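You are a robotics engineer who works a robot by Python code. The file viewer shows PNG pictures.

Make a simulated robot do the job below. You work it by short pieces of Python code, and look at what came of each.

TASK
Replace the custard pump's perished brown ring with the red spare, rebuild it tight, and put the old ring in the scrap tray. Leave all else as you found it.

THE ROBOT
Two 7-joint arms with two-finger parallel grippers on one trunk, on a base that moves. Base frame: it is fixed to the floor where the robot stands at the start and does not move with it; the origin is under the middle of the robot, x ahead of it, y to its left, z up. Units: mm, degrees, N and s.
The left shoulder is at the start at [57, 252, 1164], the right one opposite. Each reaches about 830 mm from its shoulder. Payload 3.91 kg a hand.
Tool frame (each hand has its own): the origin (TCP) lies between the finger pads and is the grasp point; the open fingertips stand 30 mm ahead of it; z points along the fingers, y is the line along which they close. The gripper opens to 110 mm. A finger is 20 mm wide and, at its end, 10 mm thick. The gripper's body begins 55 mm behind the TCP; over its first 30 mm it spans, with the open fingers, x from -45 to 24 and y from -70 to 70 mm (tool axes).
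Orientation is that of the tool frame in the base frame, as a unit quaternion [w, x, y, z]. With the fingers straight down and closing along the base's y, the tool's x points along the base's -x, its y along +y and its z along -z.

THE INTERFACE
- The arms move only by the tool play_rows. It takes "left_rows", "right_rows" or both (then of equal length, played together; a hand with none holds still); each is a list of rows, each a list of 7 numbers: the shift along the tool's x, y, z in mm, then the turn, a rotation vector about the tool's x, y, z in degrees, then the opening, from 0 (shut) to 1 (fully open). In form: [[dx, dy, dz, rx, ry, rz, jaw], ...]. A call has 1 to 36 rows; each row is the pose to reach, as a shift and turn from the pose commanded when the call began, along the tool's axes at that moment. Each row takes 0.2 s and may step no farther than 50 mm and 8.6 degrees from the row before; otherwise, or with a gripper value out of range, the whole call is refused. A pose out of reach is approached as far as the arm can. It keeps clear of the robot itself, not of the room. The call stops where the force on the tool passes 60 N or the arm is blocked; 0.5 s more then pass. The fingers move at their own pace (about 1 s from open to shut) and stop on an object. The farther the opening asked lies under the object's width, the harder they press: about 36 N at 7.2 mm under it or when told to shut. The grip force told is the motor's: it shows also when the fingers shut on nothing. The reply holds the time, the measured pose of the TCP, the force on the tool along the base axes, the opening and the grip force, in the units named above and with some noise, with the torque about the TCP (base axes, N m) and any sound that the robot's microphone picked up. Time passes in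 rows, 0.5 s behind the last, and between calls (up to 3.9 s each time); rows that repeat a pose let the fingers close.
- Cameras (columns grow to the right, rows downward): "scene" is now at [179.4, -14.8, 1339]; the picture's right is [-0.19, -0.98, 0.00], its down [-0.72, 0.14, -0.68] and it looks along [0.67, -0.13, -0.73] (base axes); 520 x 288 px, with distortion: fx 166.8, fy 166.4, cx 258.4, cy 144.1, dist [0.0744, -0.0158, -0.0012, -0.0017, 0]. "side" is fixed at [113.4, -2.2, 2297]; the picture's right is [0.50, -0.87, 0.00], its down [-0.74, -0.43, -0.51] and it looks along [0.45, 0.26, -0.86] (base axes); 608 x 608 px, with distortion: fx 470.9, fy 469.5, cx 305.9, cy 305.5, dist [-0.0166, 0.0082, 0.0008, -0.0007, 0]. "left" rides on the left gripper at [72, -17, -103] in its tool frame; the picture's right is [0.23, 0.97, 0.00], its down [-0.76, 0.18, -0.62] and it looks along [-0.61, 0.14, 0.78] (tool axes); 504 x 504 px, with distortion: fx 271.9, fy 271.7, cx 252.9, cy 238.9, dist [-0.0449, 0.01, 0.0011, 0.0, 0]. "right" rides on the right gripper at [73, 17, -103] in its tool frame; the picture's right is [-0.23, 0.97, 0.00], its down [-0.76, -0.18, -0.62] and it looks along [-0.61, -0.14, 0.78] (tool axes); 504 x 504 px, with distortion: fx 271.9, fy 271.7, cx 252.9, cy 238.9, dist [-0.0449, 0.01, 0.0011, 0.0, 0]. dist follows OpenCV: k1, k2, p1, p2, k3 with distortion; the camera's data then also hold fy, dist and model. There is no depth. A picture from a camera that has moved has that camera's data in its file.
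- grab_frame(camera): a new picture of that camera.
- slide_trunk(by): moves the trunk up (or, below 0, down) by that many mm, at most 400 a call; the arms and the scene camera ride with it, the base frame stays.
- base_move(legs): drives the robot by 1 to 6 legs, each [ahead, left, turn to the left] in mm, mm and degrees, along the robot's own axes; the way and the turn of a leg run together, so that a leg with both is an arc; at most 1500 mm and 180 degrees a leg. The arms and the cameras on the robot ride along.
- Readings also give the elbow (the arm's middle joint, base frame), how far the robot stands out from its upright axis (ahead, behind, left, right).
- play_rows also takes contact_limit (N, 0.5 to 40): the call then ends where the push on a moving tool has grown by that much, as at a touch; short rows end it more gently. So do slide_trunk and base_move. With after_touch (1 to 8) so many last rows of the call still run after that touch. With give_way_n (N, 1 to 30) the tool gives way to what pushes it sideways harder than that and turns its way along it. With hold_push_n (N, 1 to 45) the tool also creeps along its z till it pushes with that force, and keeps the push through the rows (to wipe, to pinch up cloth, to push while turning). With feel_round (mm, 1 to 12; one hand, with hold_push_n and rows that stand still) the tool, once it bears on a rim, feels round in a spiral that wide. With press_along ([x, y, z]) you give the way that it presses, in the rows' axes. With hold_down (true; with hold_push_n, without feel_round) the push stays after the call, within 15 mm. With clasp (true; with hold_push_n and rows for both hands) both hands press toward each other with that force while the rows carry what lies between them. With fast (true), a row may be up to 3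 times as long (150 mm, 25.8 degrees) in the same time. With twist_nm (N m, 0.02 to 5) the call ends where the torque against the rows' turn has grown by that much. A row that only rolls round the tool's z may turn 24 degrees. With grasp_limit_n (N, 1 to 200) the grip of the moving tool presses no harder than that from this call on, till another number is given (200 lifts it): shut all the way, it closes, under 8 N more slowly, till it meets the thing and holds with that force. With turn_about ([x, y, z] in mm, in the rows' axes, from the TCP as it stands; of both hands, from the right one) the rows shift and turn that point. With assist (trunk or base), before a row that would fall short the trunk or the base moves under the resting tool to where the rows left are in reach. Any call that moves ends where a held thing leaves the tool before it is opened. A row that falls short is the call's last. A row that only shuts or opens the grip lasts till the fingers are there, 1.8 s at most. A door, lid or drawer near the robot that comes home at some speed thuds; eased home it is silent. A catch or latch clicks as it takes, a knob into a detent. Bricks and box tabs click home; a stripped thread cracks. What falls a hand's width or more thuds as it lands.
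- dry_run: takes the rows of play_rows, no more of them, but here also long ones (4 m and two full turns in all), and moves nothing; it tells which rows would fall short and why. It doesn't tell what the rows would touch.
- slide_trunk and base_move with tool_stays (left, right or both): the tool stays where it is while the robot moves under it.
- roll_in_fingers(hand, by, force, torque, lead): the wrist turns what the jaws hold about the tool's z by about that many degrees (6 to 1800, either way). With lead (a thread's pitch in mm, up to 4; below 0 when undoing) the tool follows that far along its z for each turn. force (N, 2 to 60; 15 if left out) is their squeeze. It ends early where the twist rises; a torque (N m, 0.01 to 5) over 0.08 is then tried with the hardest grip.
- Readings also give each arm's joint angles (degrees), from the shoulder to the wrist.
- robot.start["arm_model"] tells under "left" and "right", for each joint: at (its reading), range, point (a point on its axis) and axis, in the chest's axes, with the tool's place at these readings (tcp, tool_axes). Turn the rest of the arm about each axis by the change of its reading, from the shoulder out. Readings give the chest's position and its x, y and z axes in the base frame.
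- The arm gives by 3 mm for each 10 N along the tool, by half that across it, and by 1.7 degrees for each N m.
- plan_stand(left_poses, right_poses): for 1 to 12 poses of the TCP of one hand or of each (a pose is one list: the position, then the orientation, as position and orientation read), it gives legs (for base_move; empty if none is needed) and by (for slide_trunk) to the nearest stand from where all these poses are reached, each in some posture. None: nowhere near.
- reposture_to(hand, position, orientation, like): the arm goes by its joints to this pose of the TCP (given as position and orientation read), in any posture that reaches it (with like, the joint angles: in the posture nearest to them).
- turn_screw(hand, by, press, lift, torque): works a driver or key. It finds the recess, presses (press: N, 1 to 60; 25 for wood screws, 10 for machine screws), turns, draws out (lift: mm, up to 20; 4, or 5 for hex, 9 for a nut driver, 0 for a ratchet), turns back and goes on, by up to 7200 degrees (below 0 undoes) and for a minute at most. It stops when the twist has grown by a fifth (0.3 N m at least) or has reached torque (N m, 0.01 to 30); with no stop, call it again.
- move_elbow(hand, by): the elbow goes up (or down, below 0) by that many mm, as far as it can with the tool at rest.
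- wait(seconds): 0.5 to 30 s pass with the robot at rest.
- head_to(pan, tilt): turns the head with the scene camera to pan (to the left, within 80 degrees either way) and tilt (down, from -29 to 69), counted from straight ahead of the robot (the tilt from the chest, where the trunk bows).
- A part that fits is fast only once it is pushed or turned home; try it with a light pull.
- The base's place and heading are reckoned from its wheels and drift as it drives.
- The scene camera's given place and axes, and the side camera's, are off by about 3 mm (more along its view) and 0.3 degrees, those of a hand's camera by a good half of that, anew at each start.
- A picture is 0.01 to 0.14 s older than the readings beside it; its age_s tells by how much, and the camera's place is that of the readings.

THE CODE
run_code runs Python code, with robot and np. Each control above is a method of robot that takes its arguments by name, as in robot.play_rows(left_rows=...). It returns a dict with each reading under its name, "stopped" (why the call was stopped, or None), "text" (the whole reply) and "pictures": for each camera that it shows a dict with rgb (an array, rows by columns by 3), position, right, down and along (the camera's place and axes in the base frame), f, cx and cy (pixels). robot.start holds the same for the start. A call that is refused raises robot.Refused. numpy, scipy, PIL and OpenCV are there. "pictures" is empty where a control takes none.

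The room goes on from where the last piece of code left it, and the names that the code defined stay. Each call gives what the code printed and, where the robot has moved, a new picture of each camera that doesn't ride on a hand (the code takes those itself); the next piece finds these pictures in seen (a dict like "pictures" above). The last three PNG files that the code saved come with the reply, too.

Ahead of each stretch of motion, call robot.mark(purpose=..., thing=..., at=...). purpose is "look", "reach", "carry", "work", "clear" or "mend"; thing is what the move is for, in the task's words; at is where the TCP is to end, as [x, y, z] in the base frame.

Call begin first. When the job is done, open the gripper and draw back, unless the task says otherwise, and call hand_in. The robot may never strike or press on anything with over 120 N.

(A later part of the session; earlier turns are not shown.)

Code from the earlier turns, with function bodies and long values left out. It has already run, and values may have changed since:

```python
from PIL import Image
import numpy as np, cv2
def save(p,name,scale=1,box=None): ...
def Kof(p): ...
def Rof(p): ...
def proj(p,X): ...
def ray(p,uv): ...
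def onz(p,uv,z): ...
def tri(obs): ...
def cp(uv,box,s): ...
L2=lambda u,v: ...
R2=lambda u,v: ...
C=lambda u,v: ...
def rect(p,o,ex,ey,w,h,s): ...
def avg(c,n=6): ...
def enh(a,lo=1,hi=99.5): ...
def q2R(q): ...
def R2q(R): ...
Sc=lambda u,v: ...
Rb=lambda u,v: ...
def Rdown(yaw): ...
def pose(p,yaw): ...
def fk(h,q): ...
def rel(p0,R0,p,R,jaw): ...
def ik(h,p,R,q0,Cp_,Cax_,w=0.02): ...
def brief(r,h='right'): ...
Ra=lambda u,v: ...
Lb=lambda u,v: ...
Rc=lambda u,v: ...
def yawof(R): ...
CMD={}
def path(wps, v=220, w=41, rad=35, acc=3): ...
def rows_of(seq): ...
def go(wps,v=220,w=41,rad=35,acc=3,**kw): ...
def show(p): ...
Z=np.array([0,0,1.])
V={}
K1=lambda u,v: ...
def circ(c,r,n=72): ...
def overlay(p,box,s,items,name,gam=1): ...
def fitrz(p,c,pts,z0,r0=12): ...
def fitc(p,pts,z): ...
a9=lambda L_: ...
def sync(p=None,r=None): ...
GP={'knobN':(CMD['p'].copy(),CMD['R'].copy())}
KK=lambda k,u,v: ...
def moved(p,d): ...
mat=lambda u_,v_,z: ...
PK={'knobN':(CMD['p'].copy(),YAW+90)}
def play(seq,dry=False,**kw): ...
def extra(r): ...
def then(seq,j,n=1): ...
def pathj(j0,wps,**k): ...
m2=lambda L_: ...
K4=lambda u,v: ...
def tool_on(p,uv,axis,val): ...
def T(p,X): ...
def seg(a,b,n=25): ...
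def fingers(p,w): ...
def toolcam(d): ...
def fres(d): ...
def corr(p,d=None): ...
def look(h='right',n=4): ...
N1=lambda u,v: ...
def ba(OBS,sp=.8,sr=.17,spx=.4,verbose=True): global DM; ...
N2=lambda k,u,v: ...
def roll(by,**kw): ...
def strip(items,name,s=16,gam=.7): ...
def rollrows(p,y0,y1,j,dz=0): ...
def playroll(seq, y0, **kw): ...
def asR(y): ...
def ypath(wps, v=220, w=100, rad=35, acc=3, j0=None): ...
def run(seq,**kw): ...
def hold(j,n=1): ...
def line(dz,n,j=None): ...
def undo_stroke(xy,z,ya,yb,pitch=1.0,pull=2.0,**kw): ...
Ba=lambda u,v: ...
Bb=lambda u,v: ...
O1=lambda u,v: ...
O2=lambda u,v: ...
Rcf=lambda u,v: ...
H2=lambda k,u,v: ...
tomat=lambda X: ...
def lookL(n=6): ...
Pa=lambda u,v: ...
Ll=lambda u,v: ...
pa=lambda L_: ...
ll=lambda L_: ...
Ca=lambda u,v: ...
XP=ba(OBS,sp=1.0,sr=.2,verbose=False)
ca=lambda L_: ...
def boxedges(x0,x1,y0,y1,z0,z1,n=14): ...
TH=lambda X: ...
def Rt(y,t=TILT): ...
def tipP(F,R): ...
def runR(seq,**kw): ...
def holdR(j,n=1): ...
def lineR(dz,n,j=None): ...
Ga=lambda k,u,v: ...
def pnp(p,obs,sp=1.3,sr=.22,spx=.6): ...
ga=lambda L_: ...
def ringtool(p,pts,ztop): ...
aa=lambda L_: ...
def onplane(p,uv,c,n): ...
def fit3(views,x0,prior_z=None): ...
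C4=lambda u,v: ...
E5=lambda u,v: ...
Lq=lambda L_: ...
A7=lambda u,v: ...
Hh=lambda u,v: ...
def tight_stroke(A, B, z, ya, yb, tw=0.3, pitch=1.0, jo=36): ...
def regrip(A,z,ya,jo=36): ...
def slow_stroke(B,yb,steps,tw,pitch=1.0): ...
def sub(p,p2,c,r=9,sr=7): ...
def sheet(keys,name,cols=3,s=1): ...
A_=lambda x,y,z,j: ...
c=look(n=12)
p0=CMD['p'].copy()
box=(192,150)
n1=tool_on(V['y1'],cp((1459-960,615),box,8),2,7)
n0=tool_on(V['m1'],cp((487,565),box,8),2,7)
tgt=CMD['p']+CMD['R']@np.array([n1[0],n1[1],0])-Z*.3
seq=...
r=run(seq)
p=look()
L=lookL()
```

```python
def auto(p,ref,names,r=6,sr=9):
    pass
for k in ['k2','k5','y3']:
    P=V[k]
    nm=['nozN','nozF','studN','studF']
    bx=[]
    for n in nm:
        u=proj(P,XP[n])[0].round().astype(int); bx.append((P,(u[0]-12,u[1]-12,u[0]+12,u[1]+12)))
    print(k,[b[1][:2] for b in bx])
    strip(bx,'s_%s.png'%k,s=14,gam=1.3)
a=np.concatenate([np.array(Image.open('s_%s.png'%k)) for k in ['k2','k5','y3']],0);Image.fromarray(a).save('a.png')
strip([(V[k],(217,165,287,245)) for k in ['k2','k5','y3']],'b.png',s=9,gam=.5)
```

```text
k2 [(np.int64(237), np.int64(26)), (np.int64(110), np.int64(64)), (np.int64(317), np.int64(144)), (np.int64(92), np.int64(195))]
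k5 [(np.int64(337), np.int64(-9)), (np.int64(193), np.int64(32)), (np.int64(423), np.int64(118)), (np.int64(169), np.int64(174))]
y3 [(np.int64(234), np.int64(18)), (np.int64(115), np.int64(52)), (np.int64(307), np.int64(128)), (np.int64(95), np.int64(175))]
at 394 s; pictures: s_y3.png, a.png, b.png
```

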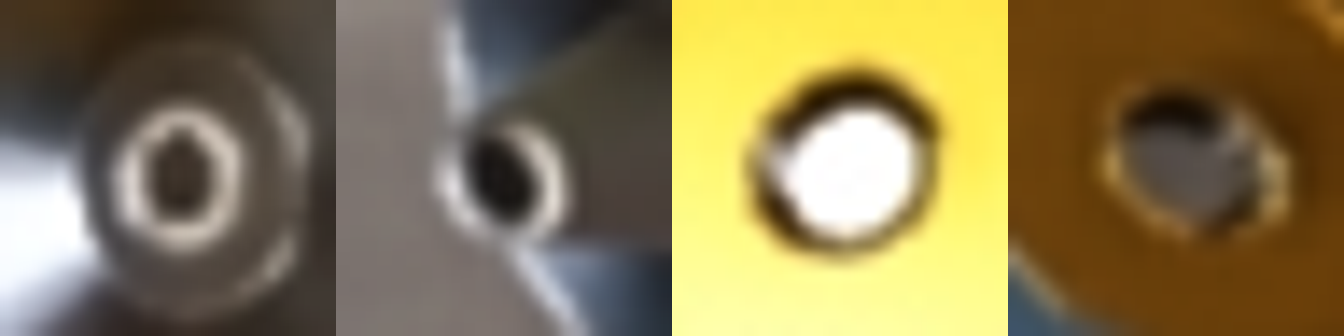

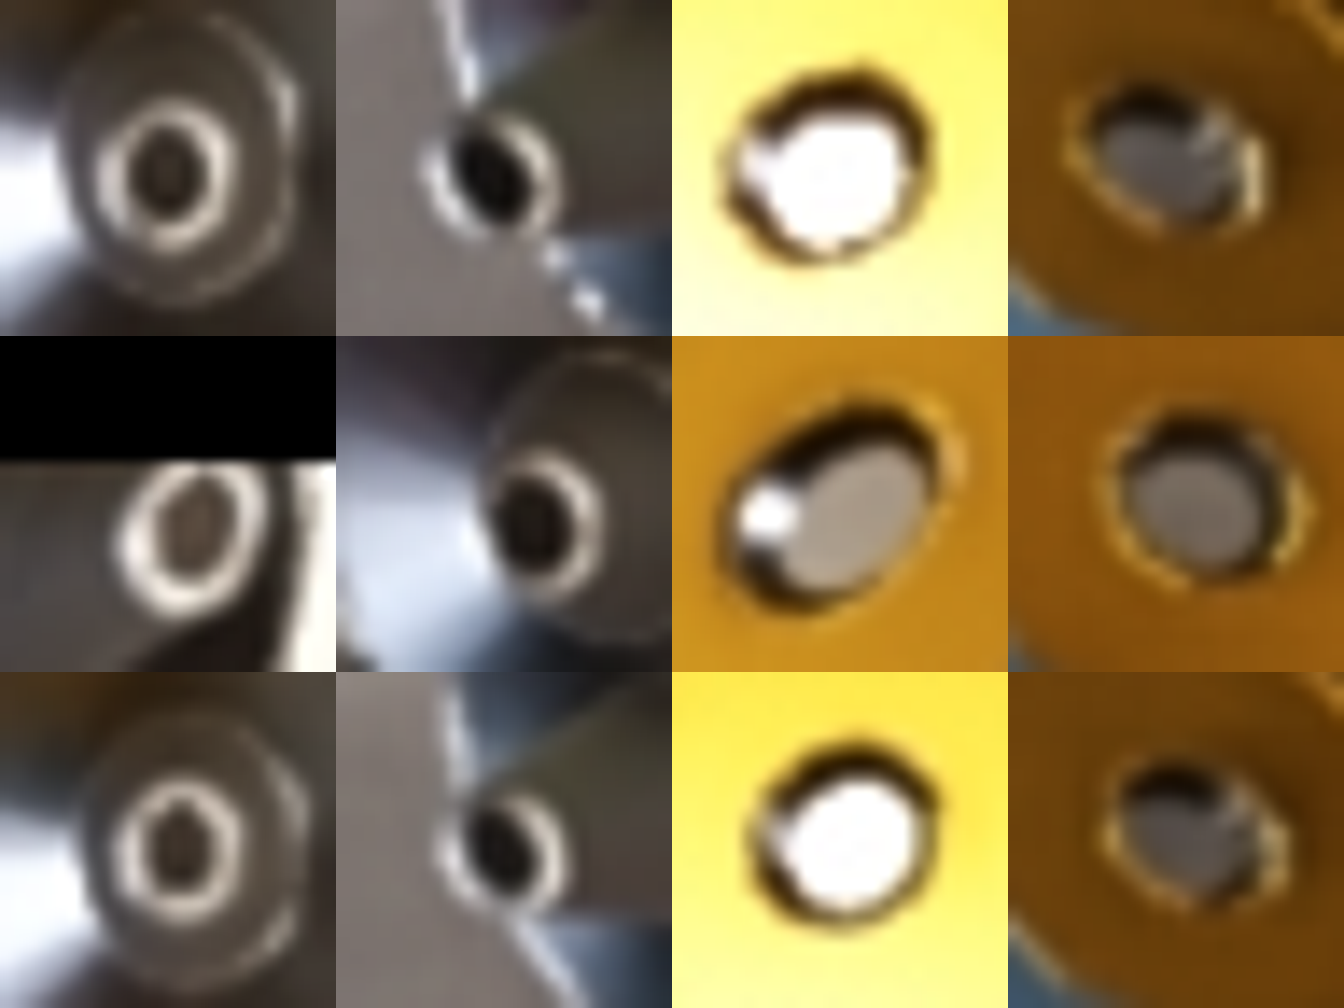

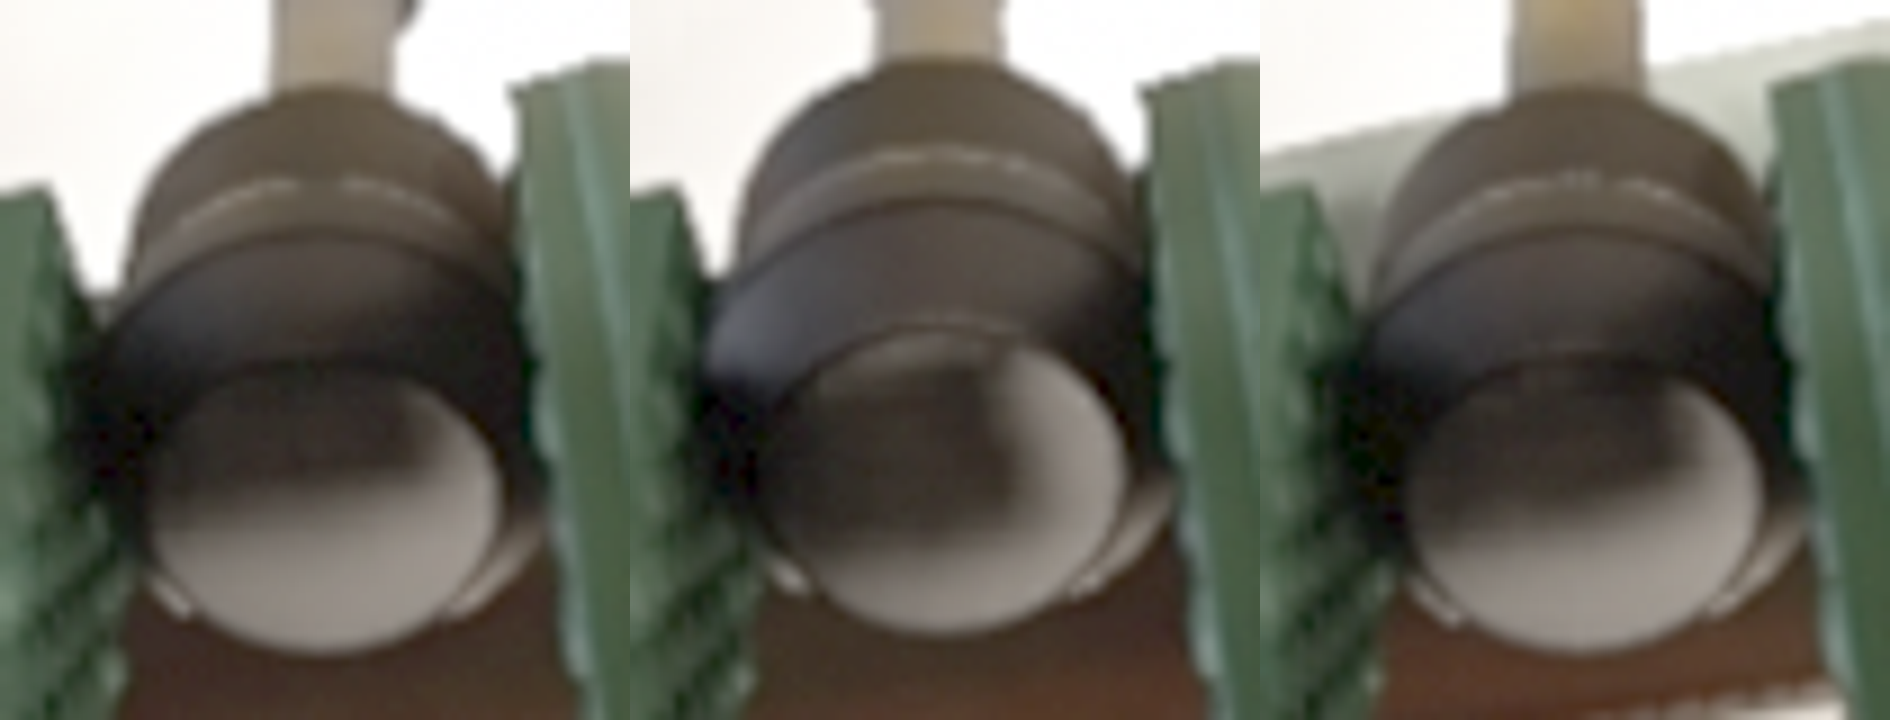

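```python
def f14(b,uv): return cp(uv,b,14)
q2=pnp(V['k2'],{'nozN':f14((237,26),(166,175)),'nozF':f14((110,64),(491-336,177)),'studN':f14((317,144),(838-672,182)),'studF':f14((92,195),(1162-1008,172))})
q5=pnp(V['k5'],{'nozN':f14((337,-9),(193,528-336)),'nozF':f14((193,32),(533-336,525-336)),'studN':f14((423,118),(850-672,517-336)),'studF':f14((169,174),(1197-1008,512-336))})
qy=pnp(V['y3'],{'nozN':f14((234,18),(180,850-672)),'nozF':f14((115,52),(503-336,855-672)),'studN':f14((307,128),(850-672,845-672)),'studF':f14((95,175),(1190-1008,846-672))})
for nm,q in (('k2',q2),('k5',q5),('y3',qy)): print(nm,(q['tp']+q['tR'][:,2]*35).round(2),(q['tp']+q['tR'][:,2]*20).round(2),np.degrees(q['tR'][:2,2]).round(2))
print('rodF now',onz(qy,cp((443,609),(0,0),3),1045.2))
# rod N lateral position from its visible stretch
print(onz(qy,cp((1443-960,340),(192,130),8),1034),onz(q2,cp((334,70),(217,165),9),1014))
overlay(qy,(222,130,282,210),12,[circ(np.array([509.3,-25.3,z]),4.5) for z in (988,1020,1044)],'a.png',gam=.8)
```

```text
pnp shift [-0.48  0.09 -0.58  0.02  0.03  0.07] res [-0.1 -0.3  0.5 -0.  -0.2 -0.1 -0.   0.4] TCP [ 510.2  -26.2 1064.5] minus cmd [  0.7  -1.7 -21.5] tip [ 510.2  -26.2 1034.5]
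pnp shift [ 0.69 -0.53  0.36 -0.03 -0.01 -0.06] res [-0.3 -0.   0.2 -0.4  0.1  0.3 -0.2  0.1] TCP [ 574.1  -19.3 1064.2] minus cmd [ 64.6   5.2 -21.8] tip [ 574.1  -19.3 1034.2]
pnp shift [ 0.23  0.   -0.09  0.04  0.02 -0.08] res [-0.2  0.1  0.8 -0.5 -0.2  0.  -0.4  0.4] TCP [ 510.1  -22.1 1085.6] minus cmd [ 0.6  2.4 -0.4] tip [ 510.   -22.3 1055.6]
k2 [ 510.24  -26.17 1029.47] [ 510.24  -26.2  1044.47] [0.04 0.13]
k5 [ 574.04  -19.34 1029.25] [ 574.06  -19.32 1044.25] [-0.08 -0.11]
y3 [ 509.95  -22.3  1050.65] [ 510.03  -22.2  1065.65] [-0.3  -0.36]
rodF now [ 574.36938973  -20.21752165 1045.2       ]
[ 509.27648213  -25.99501484 1034.        ] [ 509.84028857  -30.37999306 1014.        ]
at 394 s; pictures: a.png
```

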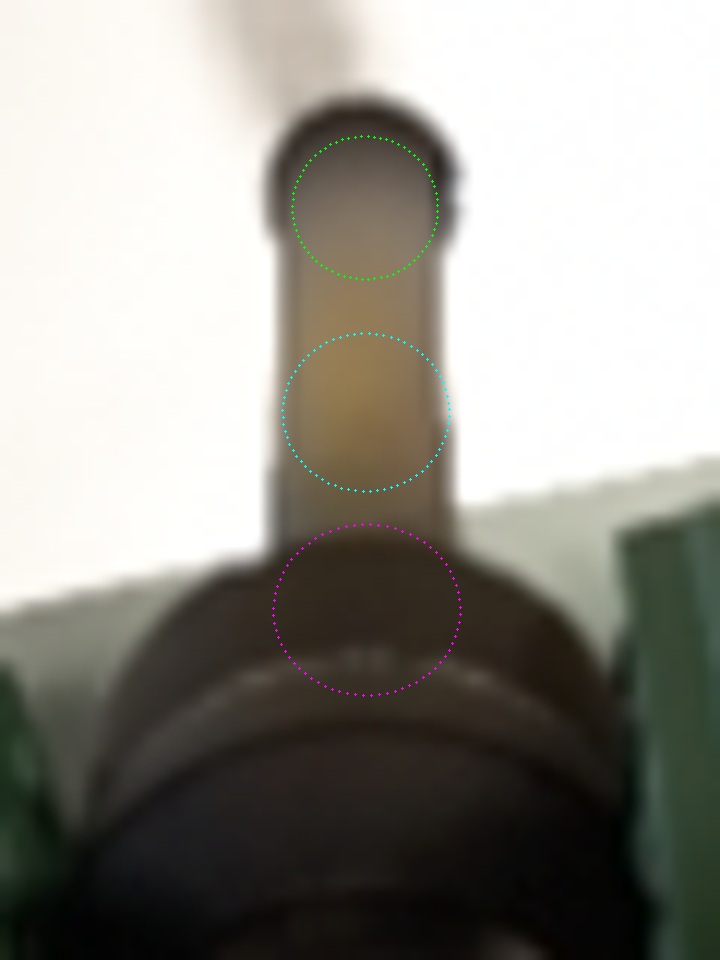

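```python
xk=np.array([509.6,-28.0,0])
seq=[(np.array([509.6,-27.5,1084.5]),94.8,0)]+[(xk+Z*z,94.8,0) for z in (1082,1079.5,1077,1074,1071,1068,1066,1064,1062,1060,1058.5)]
r=run(seq,contact_limit=16)
p=look();V['y4']=p
strip([(V['k2'],(192,110,352,260)),(p,(192,110,352,260))],'a.png',s=6,gam=.7)
```

```text
t 397.0 | m [ 509.3  -26.7 1065.2] m-cmd [-0.3  1.3  6.7] yaw 95.4/94.8 tilt [-0.36 -0.26] F [2.9, 0.8, 12.5] T [-0.03, -0.14, 0.02] w 25.9 g 36.4 j7 -129.6
   > heard: snap
at 397 s; pictures: scene, side, a.png
```

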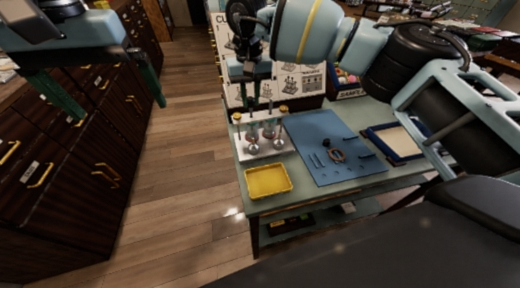

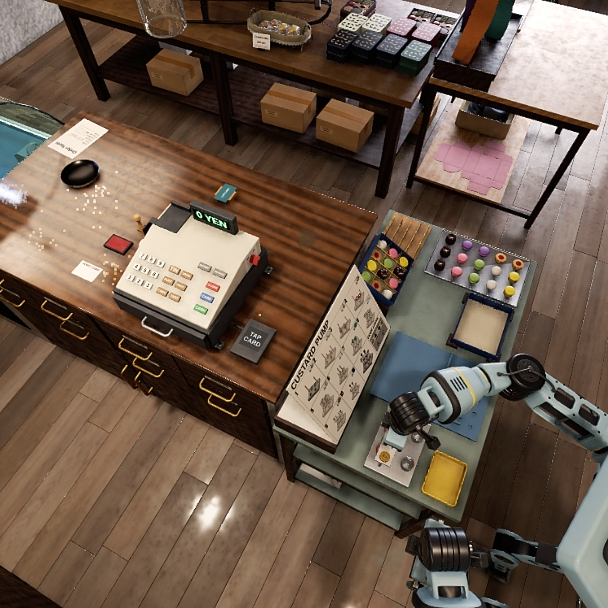

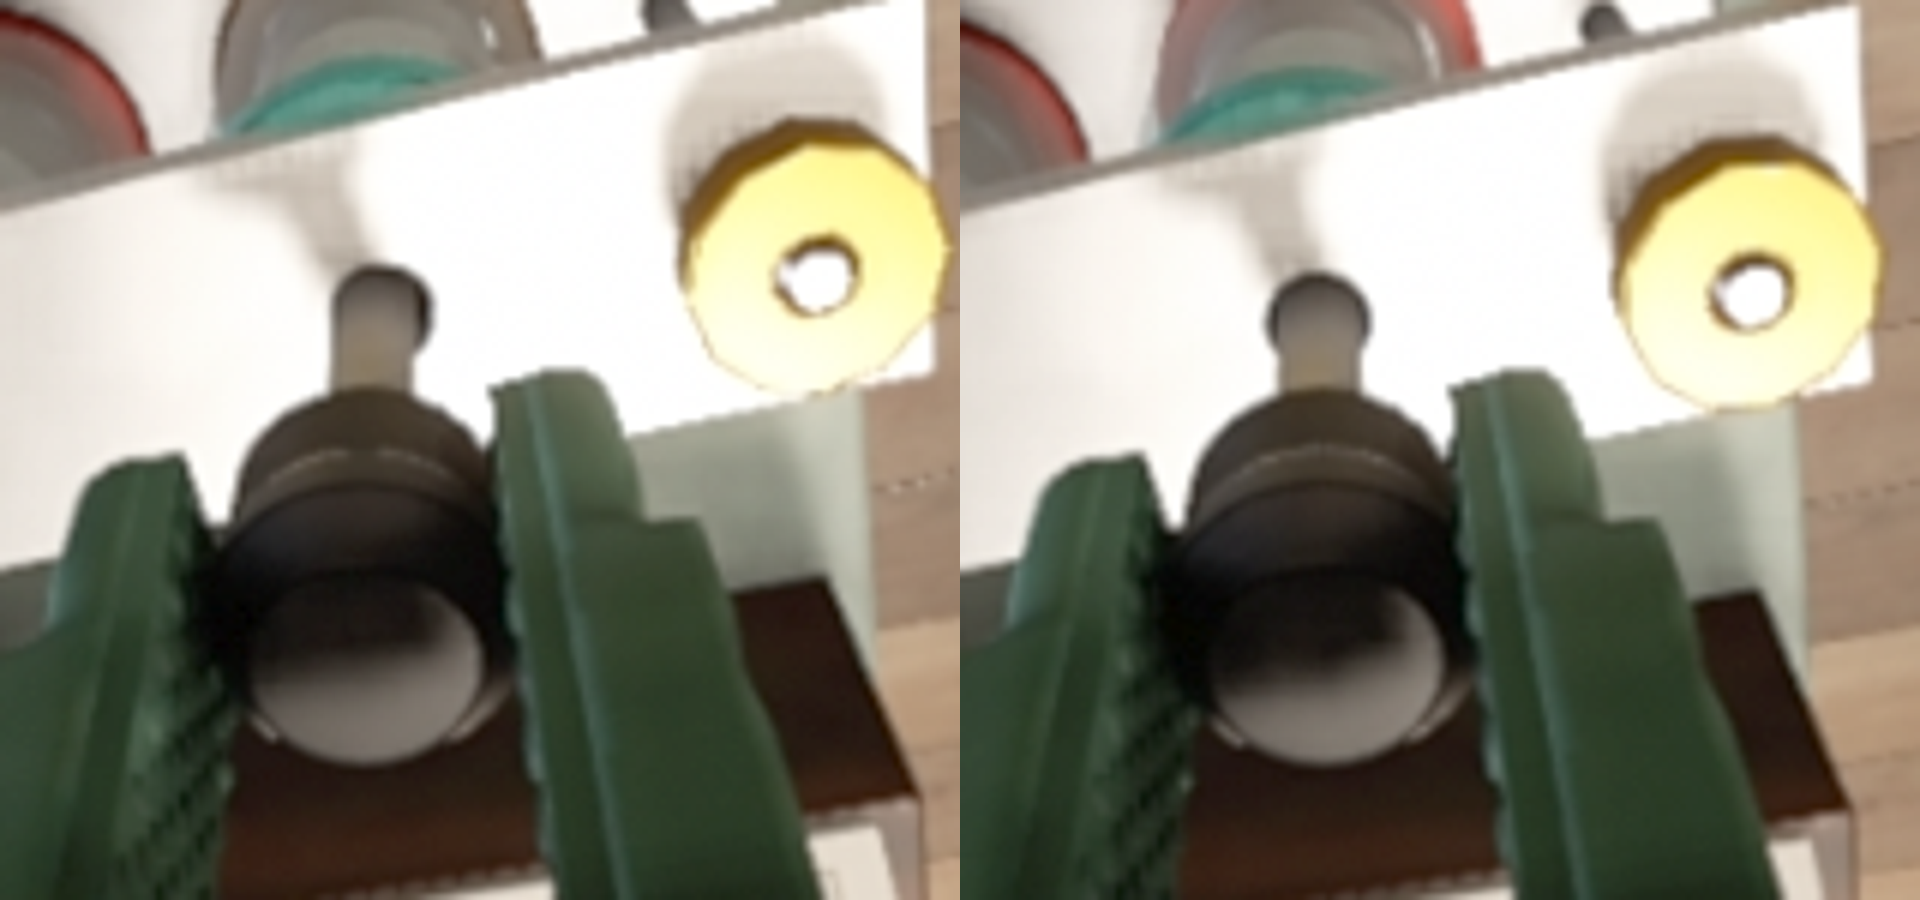

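```python
robot.mark(purpose='work',thing='left black knob',at=[509.8,-27.8,1076])
L0=lookL()
xk=np.array([509.9,-27.8,0])
r=run([(xk+Z*z,94.8,0) for z in (1065,1072,1076)])
L=lookL();V['Ly5']=L;V['y5']=r['c']
strip([(L0,(0,110,110,220)),(L,(0,110,110,220))],'a.png',s=8,gam=1.2)
```

```text
t 398.0 | m [ 509.2  -26.4 1076.8] m-cmd [-0.7  1.4  0.8] yaw 95.4/94.8 tilt [-0.34 -0.43] F [-0.2, 0.6, -0.6] T [-0.03, 0.01, -0.01] w 25.9 g 36.1 j7 -129.9
at 398 s; pictures: scene, side, a.png
```

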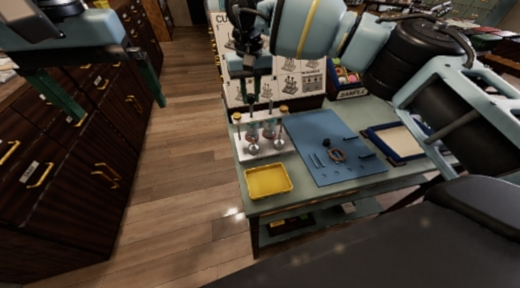

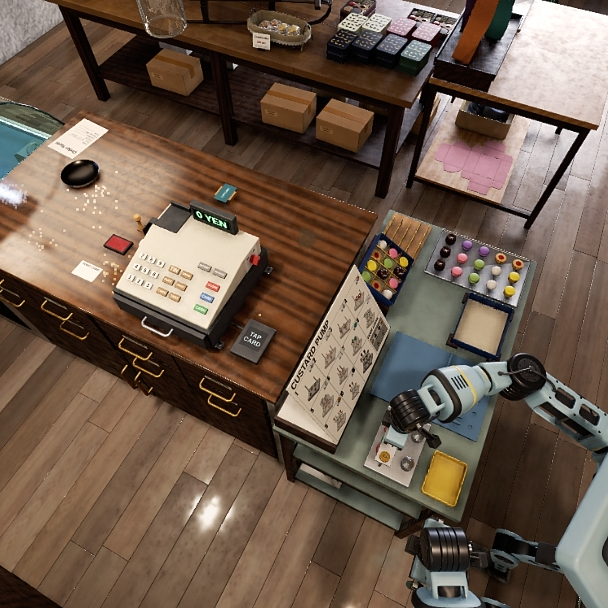

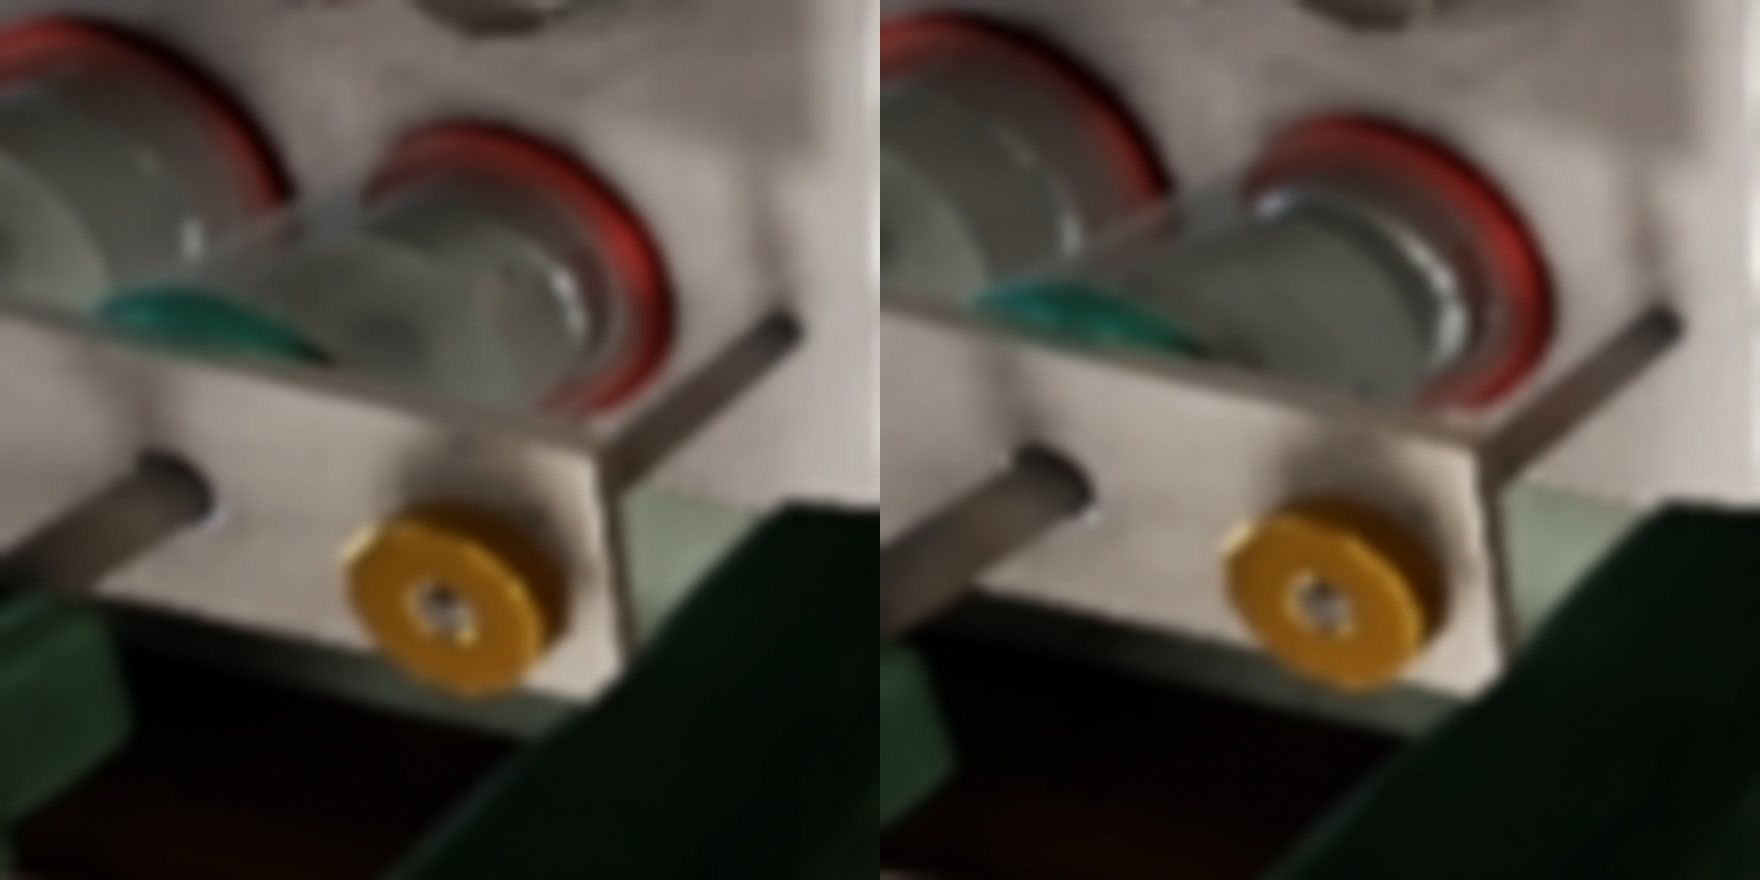

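```python
for k in ['y1','y2']:
    print(k,proj(V[k],np.array([778.4,-89.4,893.5]))[0].round(1),V[k]['tp'].round(1))
strip([(V['y1'],(0,0,300,300)),(V['y2'],(0,0,300,300))],'a.png',s=3,gam=.6)
```

```text
y1 [143.3 243.9] [719.3 -97.8 901.8]
y2 [135.5 232.7] [719.2 -89.8 900.3]
at 398 s; pictures: a.png
```

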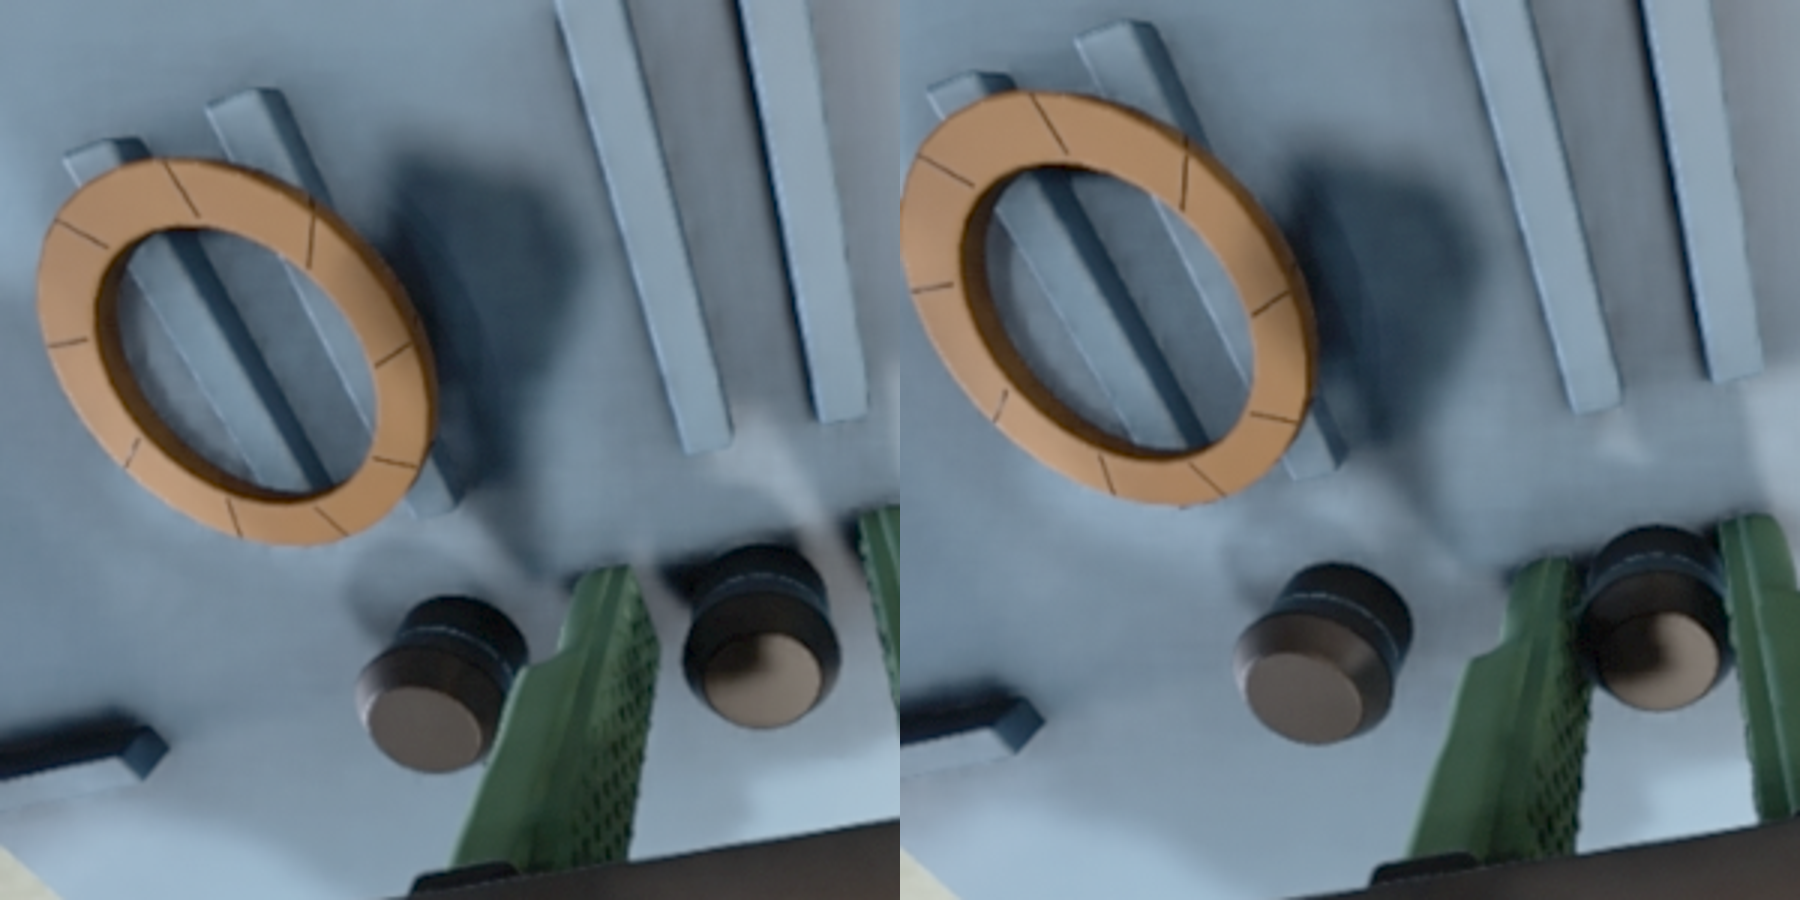

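```python
r=run([(xk+Z*z,94.8,0) for z in (1072,1066,1063.8)]+[(xk+Z*1063.8,94.8,40)])
robot.mark(purpose='reach',thing='right black knob',at=[778.5,-90.3,901])
seq=ypath([((xk[0],xk[1],1106),94.8,40),((660,-62,1100),94.8,40),((778.5,-90.3,985),94.8,40),((778.5,-90.3,901.2),94.8,40)],rad=[12,60,45],j0=40)
print(np.array([[*s[0],s[1]] for s in seq]).round(0))
r=run(seq);V['z0']=r['c']
p=look(n=8);V['z1']=p;print(p['tp'])
strip([(V['y2'],(192,150,312,270)),(p,(192,150,312,270))],'a.png',s=8,gam=.5)
```

```text
t 399.1 | m [ 509.5  -28.1 1066.5] m-cmd [-0.4 -0.3  2.7] yaw 95.4/94.8 tilt [-0.17 -0.21] F [-0.1, 0.9, -0.2] T [-0.01, 0.01, 0.01] w 39.8 g 0.0 j7 -129.3
[[ 510.  -28. 1078.   95.]
 [ 516.  -29. 1105.   95.]
 [ 558.  -39. 1104.   95.]
 [ 600.  -48. 1102.   95.]
 [ 642.  -58. 1096.   95.]
 [ 680.  -67. 1077.   95.]
 [ 712.  -74. 1049.   95.]
 [ 743.  -82. 1020.   95.]
 [ 769.  -88.  986.   95.]
 [ 778.  -90.  945.   95.]
 [ 778.  -90.  916.   95.]
 [ 778.  -90.  901.   95.]]
t 401.9 | m [778.3 -88.2 901.4] m-cmd [-0.2  2.1  0.2] yaw 95.4/94.8 tilt [-0.14 -0.27] F [-0.4, -0.1, -0.8] T [0.01, 0.02, 0.0] w 39.8 g 0.0 j7 -144.2
[778.01147007 -88.25316183 901.32897888]
at 402 s; pictures: scene, side, a.png
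```

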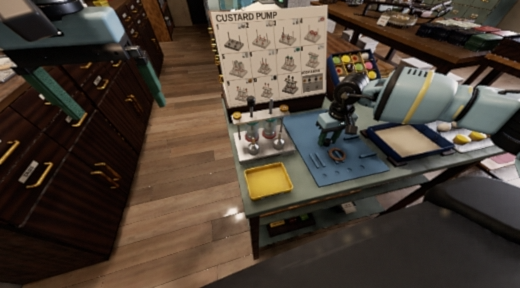

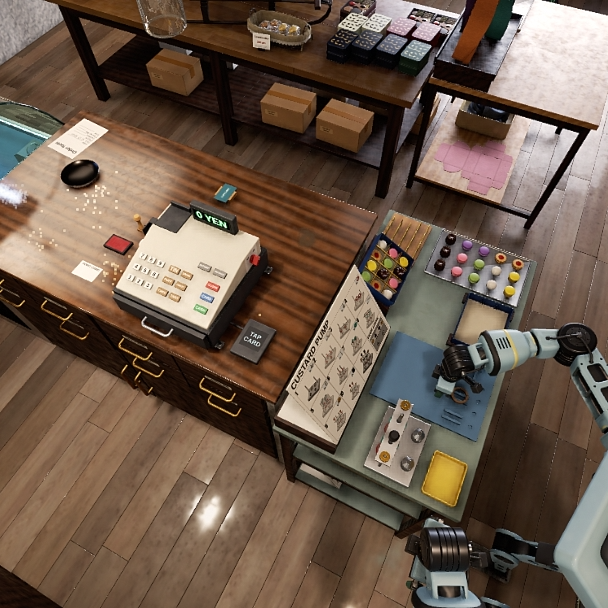

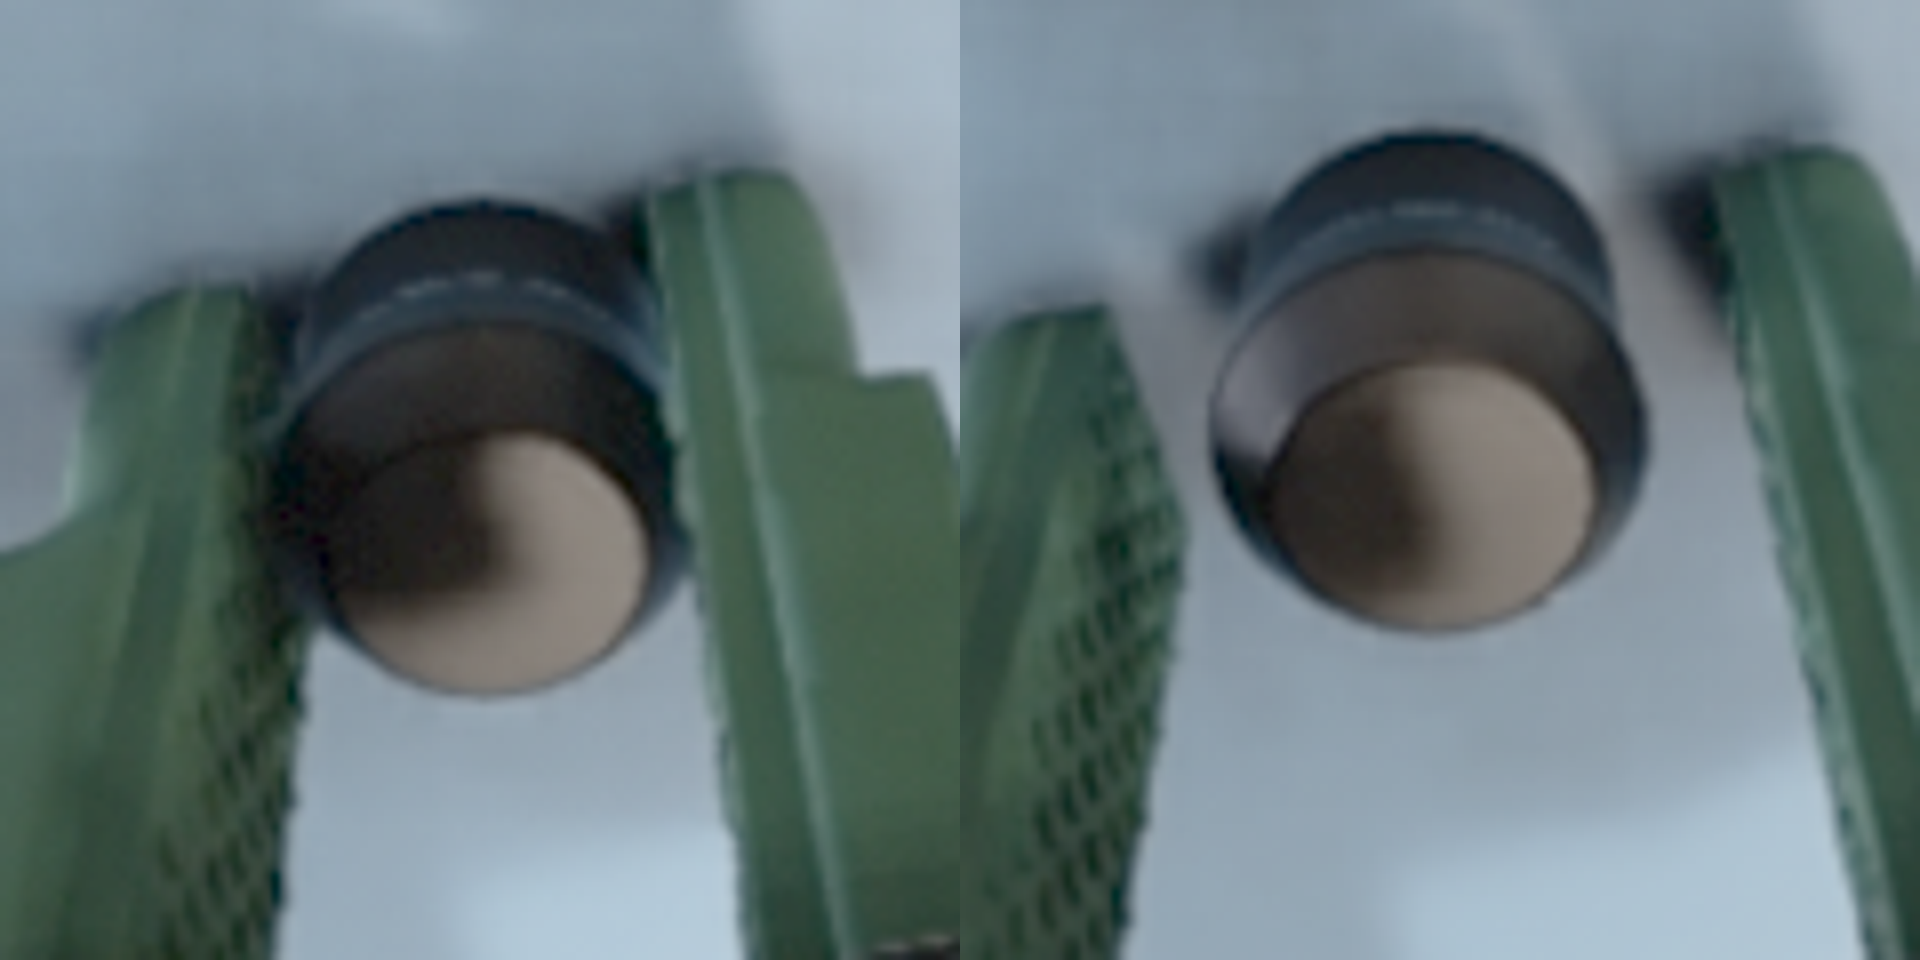

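```python
n1=tool_on(V['z1'],cp((1433-960,497),(192,150),8),2,7.5);print(n1)
tgt=CMD['p']+CMD['R']@np.array([n1[0]*.8,n1[1]+1.0,0])-Z*.5
r=run([(tgt,94.8,36),(tgt,94.8,32),(tgt,94.8,0)]);V['z2']=r['c']
assert 23<r['right_grip_width']<29
robot.mark(purpose='carry',thing='right black knob',at=[574.5,-20,1064])
seq=ypath([((tgt[0]-2,tgt[1],1000),94.8,0),((680,-58,1104),94.8,0),((574.5,-21.5,1106),94.8,0),((574.5,-21.5,1086),94.8,0)],rad=[45,45,12],j0=0)
print(np.array([[*s[0],s[1]] for s in seq]).round(0))
r=run(seq);p=look(n=8);V['z3']=p
def four(P,name,nm=('nozN','nozF','studN','studF')):
    bx=[]
    for n in nm:
        u=proj(P,XP[n])[0].round().astype(int); bx.append((P,(int(u[0])-12,int(u[1])-12,int(u[0])+12,int(u[1])+12)))
    print([b[1][:2] for b in bx]);strip(bx,name,s=14,gam=1.3)
four(p,'a.png',('nozF','studN','studF','bFR'))
strip([(V[k],(217,125,287,245)) for k in ['k5','k2','z3']],'b.png',s=9,gam=.5)
overlay(p,(0,0,504,330),3,[np.array([XP[k] for k in XP])],'c.png')
```

```text
[3.6136452  0.44599355 7.5       ]
t 402.9 | m [777.4 -92.4 900.2] m-cmd [ 0.1  0.9 -0.5] yaw 95.5/94.8 tilt [-0.13 -0.18] F [1.2, 0.5, -0.5] T [-0.02, -0.02, 0.03] w 25.8 g 35.7 j7 -143.5
[[ 777.  -93.  914.   95.]
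 [ 776.  -93.  941.   95.]
 [ 773.  -92.  981.   95.]
 [ 757.  -87. 1018.   95.]
 [ 732.  -77. 1048.   95.]
 [ 705.  -67. 1076.   95.]
 [ 673.  -56. 1098.   95.]
 [ 636.  -43. 1105.   95.]
 [ 597.  -29. 1106.   95.]
 [ 575.  -22. 1099.   95.]
 [ 574.  -22. 1086.   95.]]
t 405.6 | m [ 576.1  -16.6 1085.6] m-cmd [ 1.6  4.9 -0.4] yaw 95.3/94.8 tilt [-0.07 -0.07] F [0.0, -0.4, -0.6] T [0.01, 0.02, 0.0] w 25.8 g 35.7 j7 -134.9
[(202, 25), (409, 106), (177, 155), (142, 6)]
at 406 s; pictures: scene, side, a.png, b.png, c.png
```

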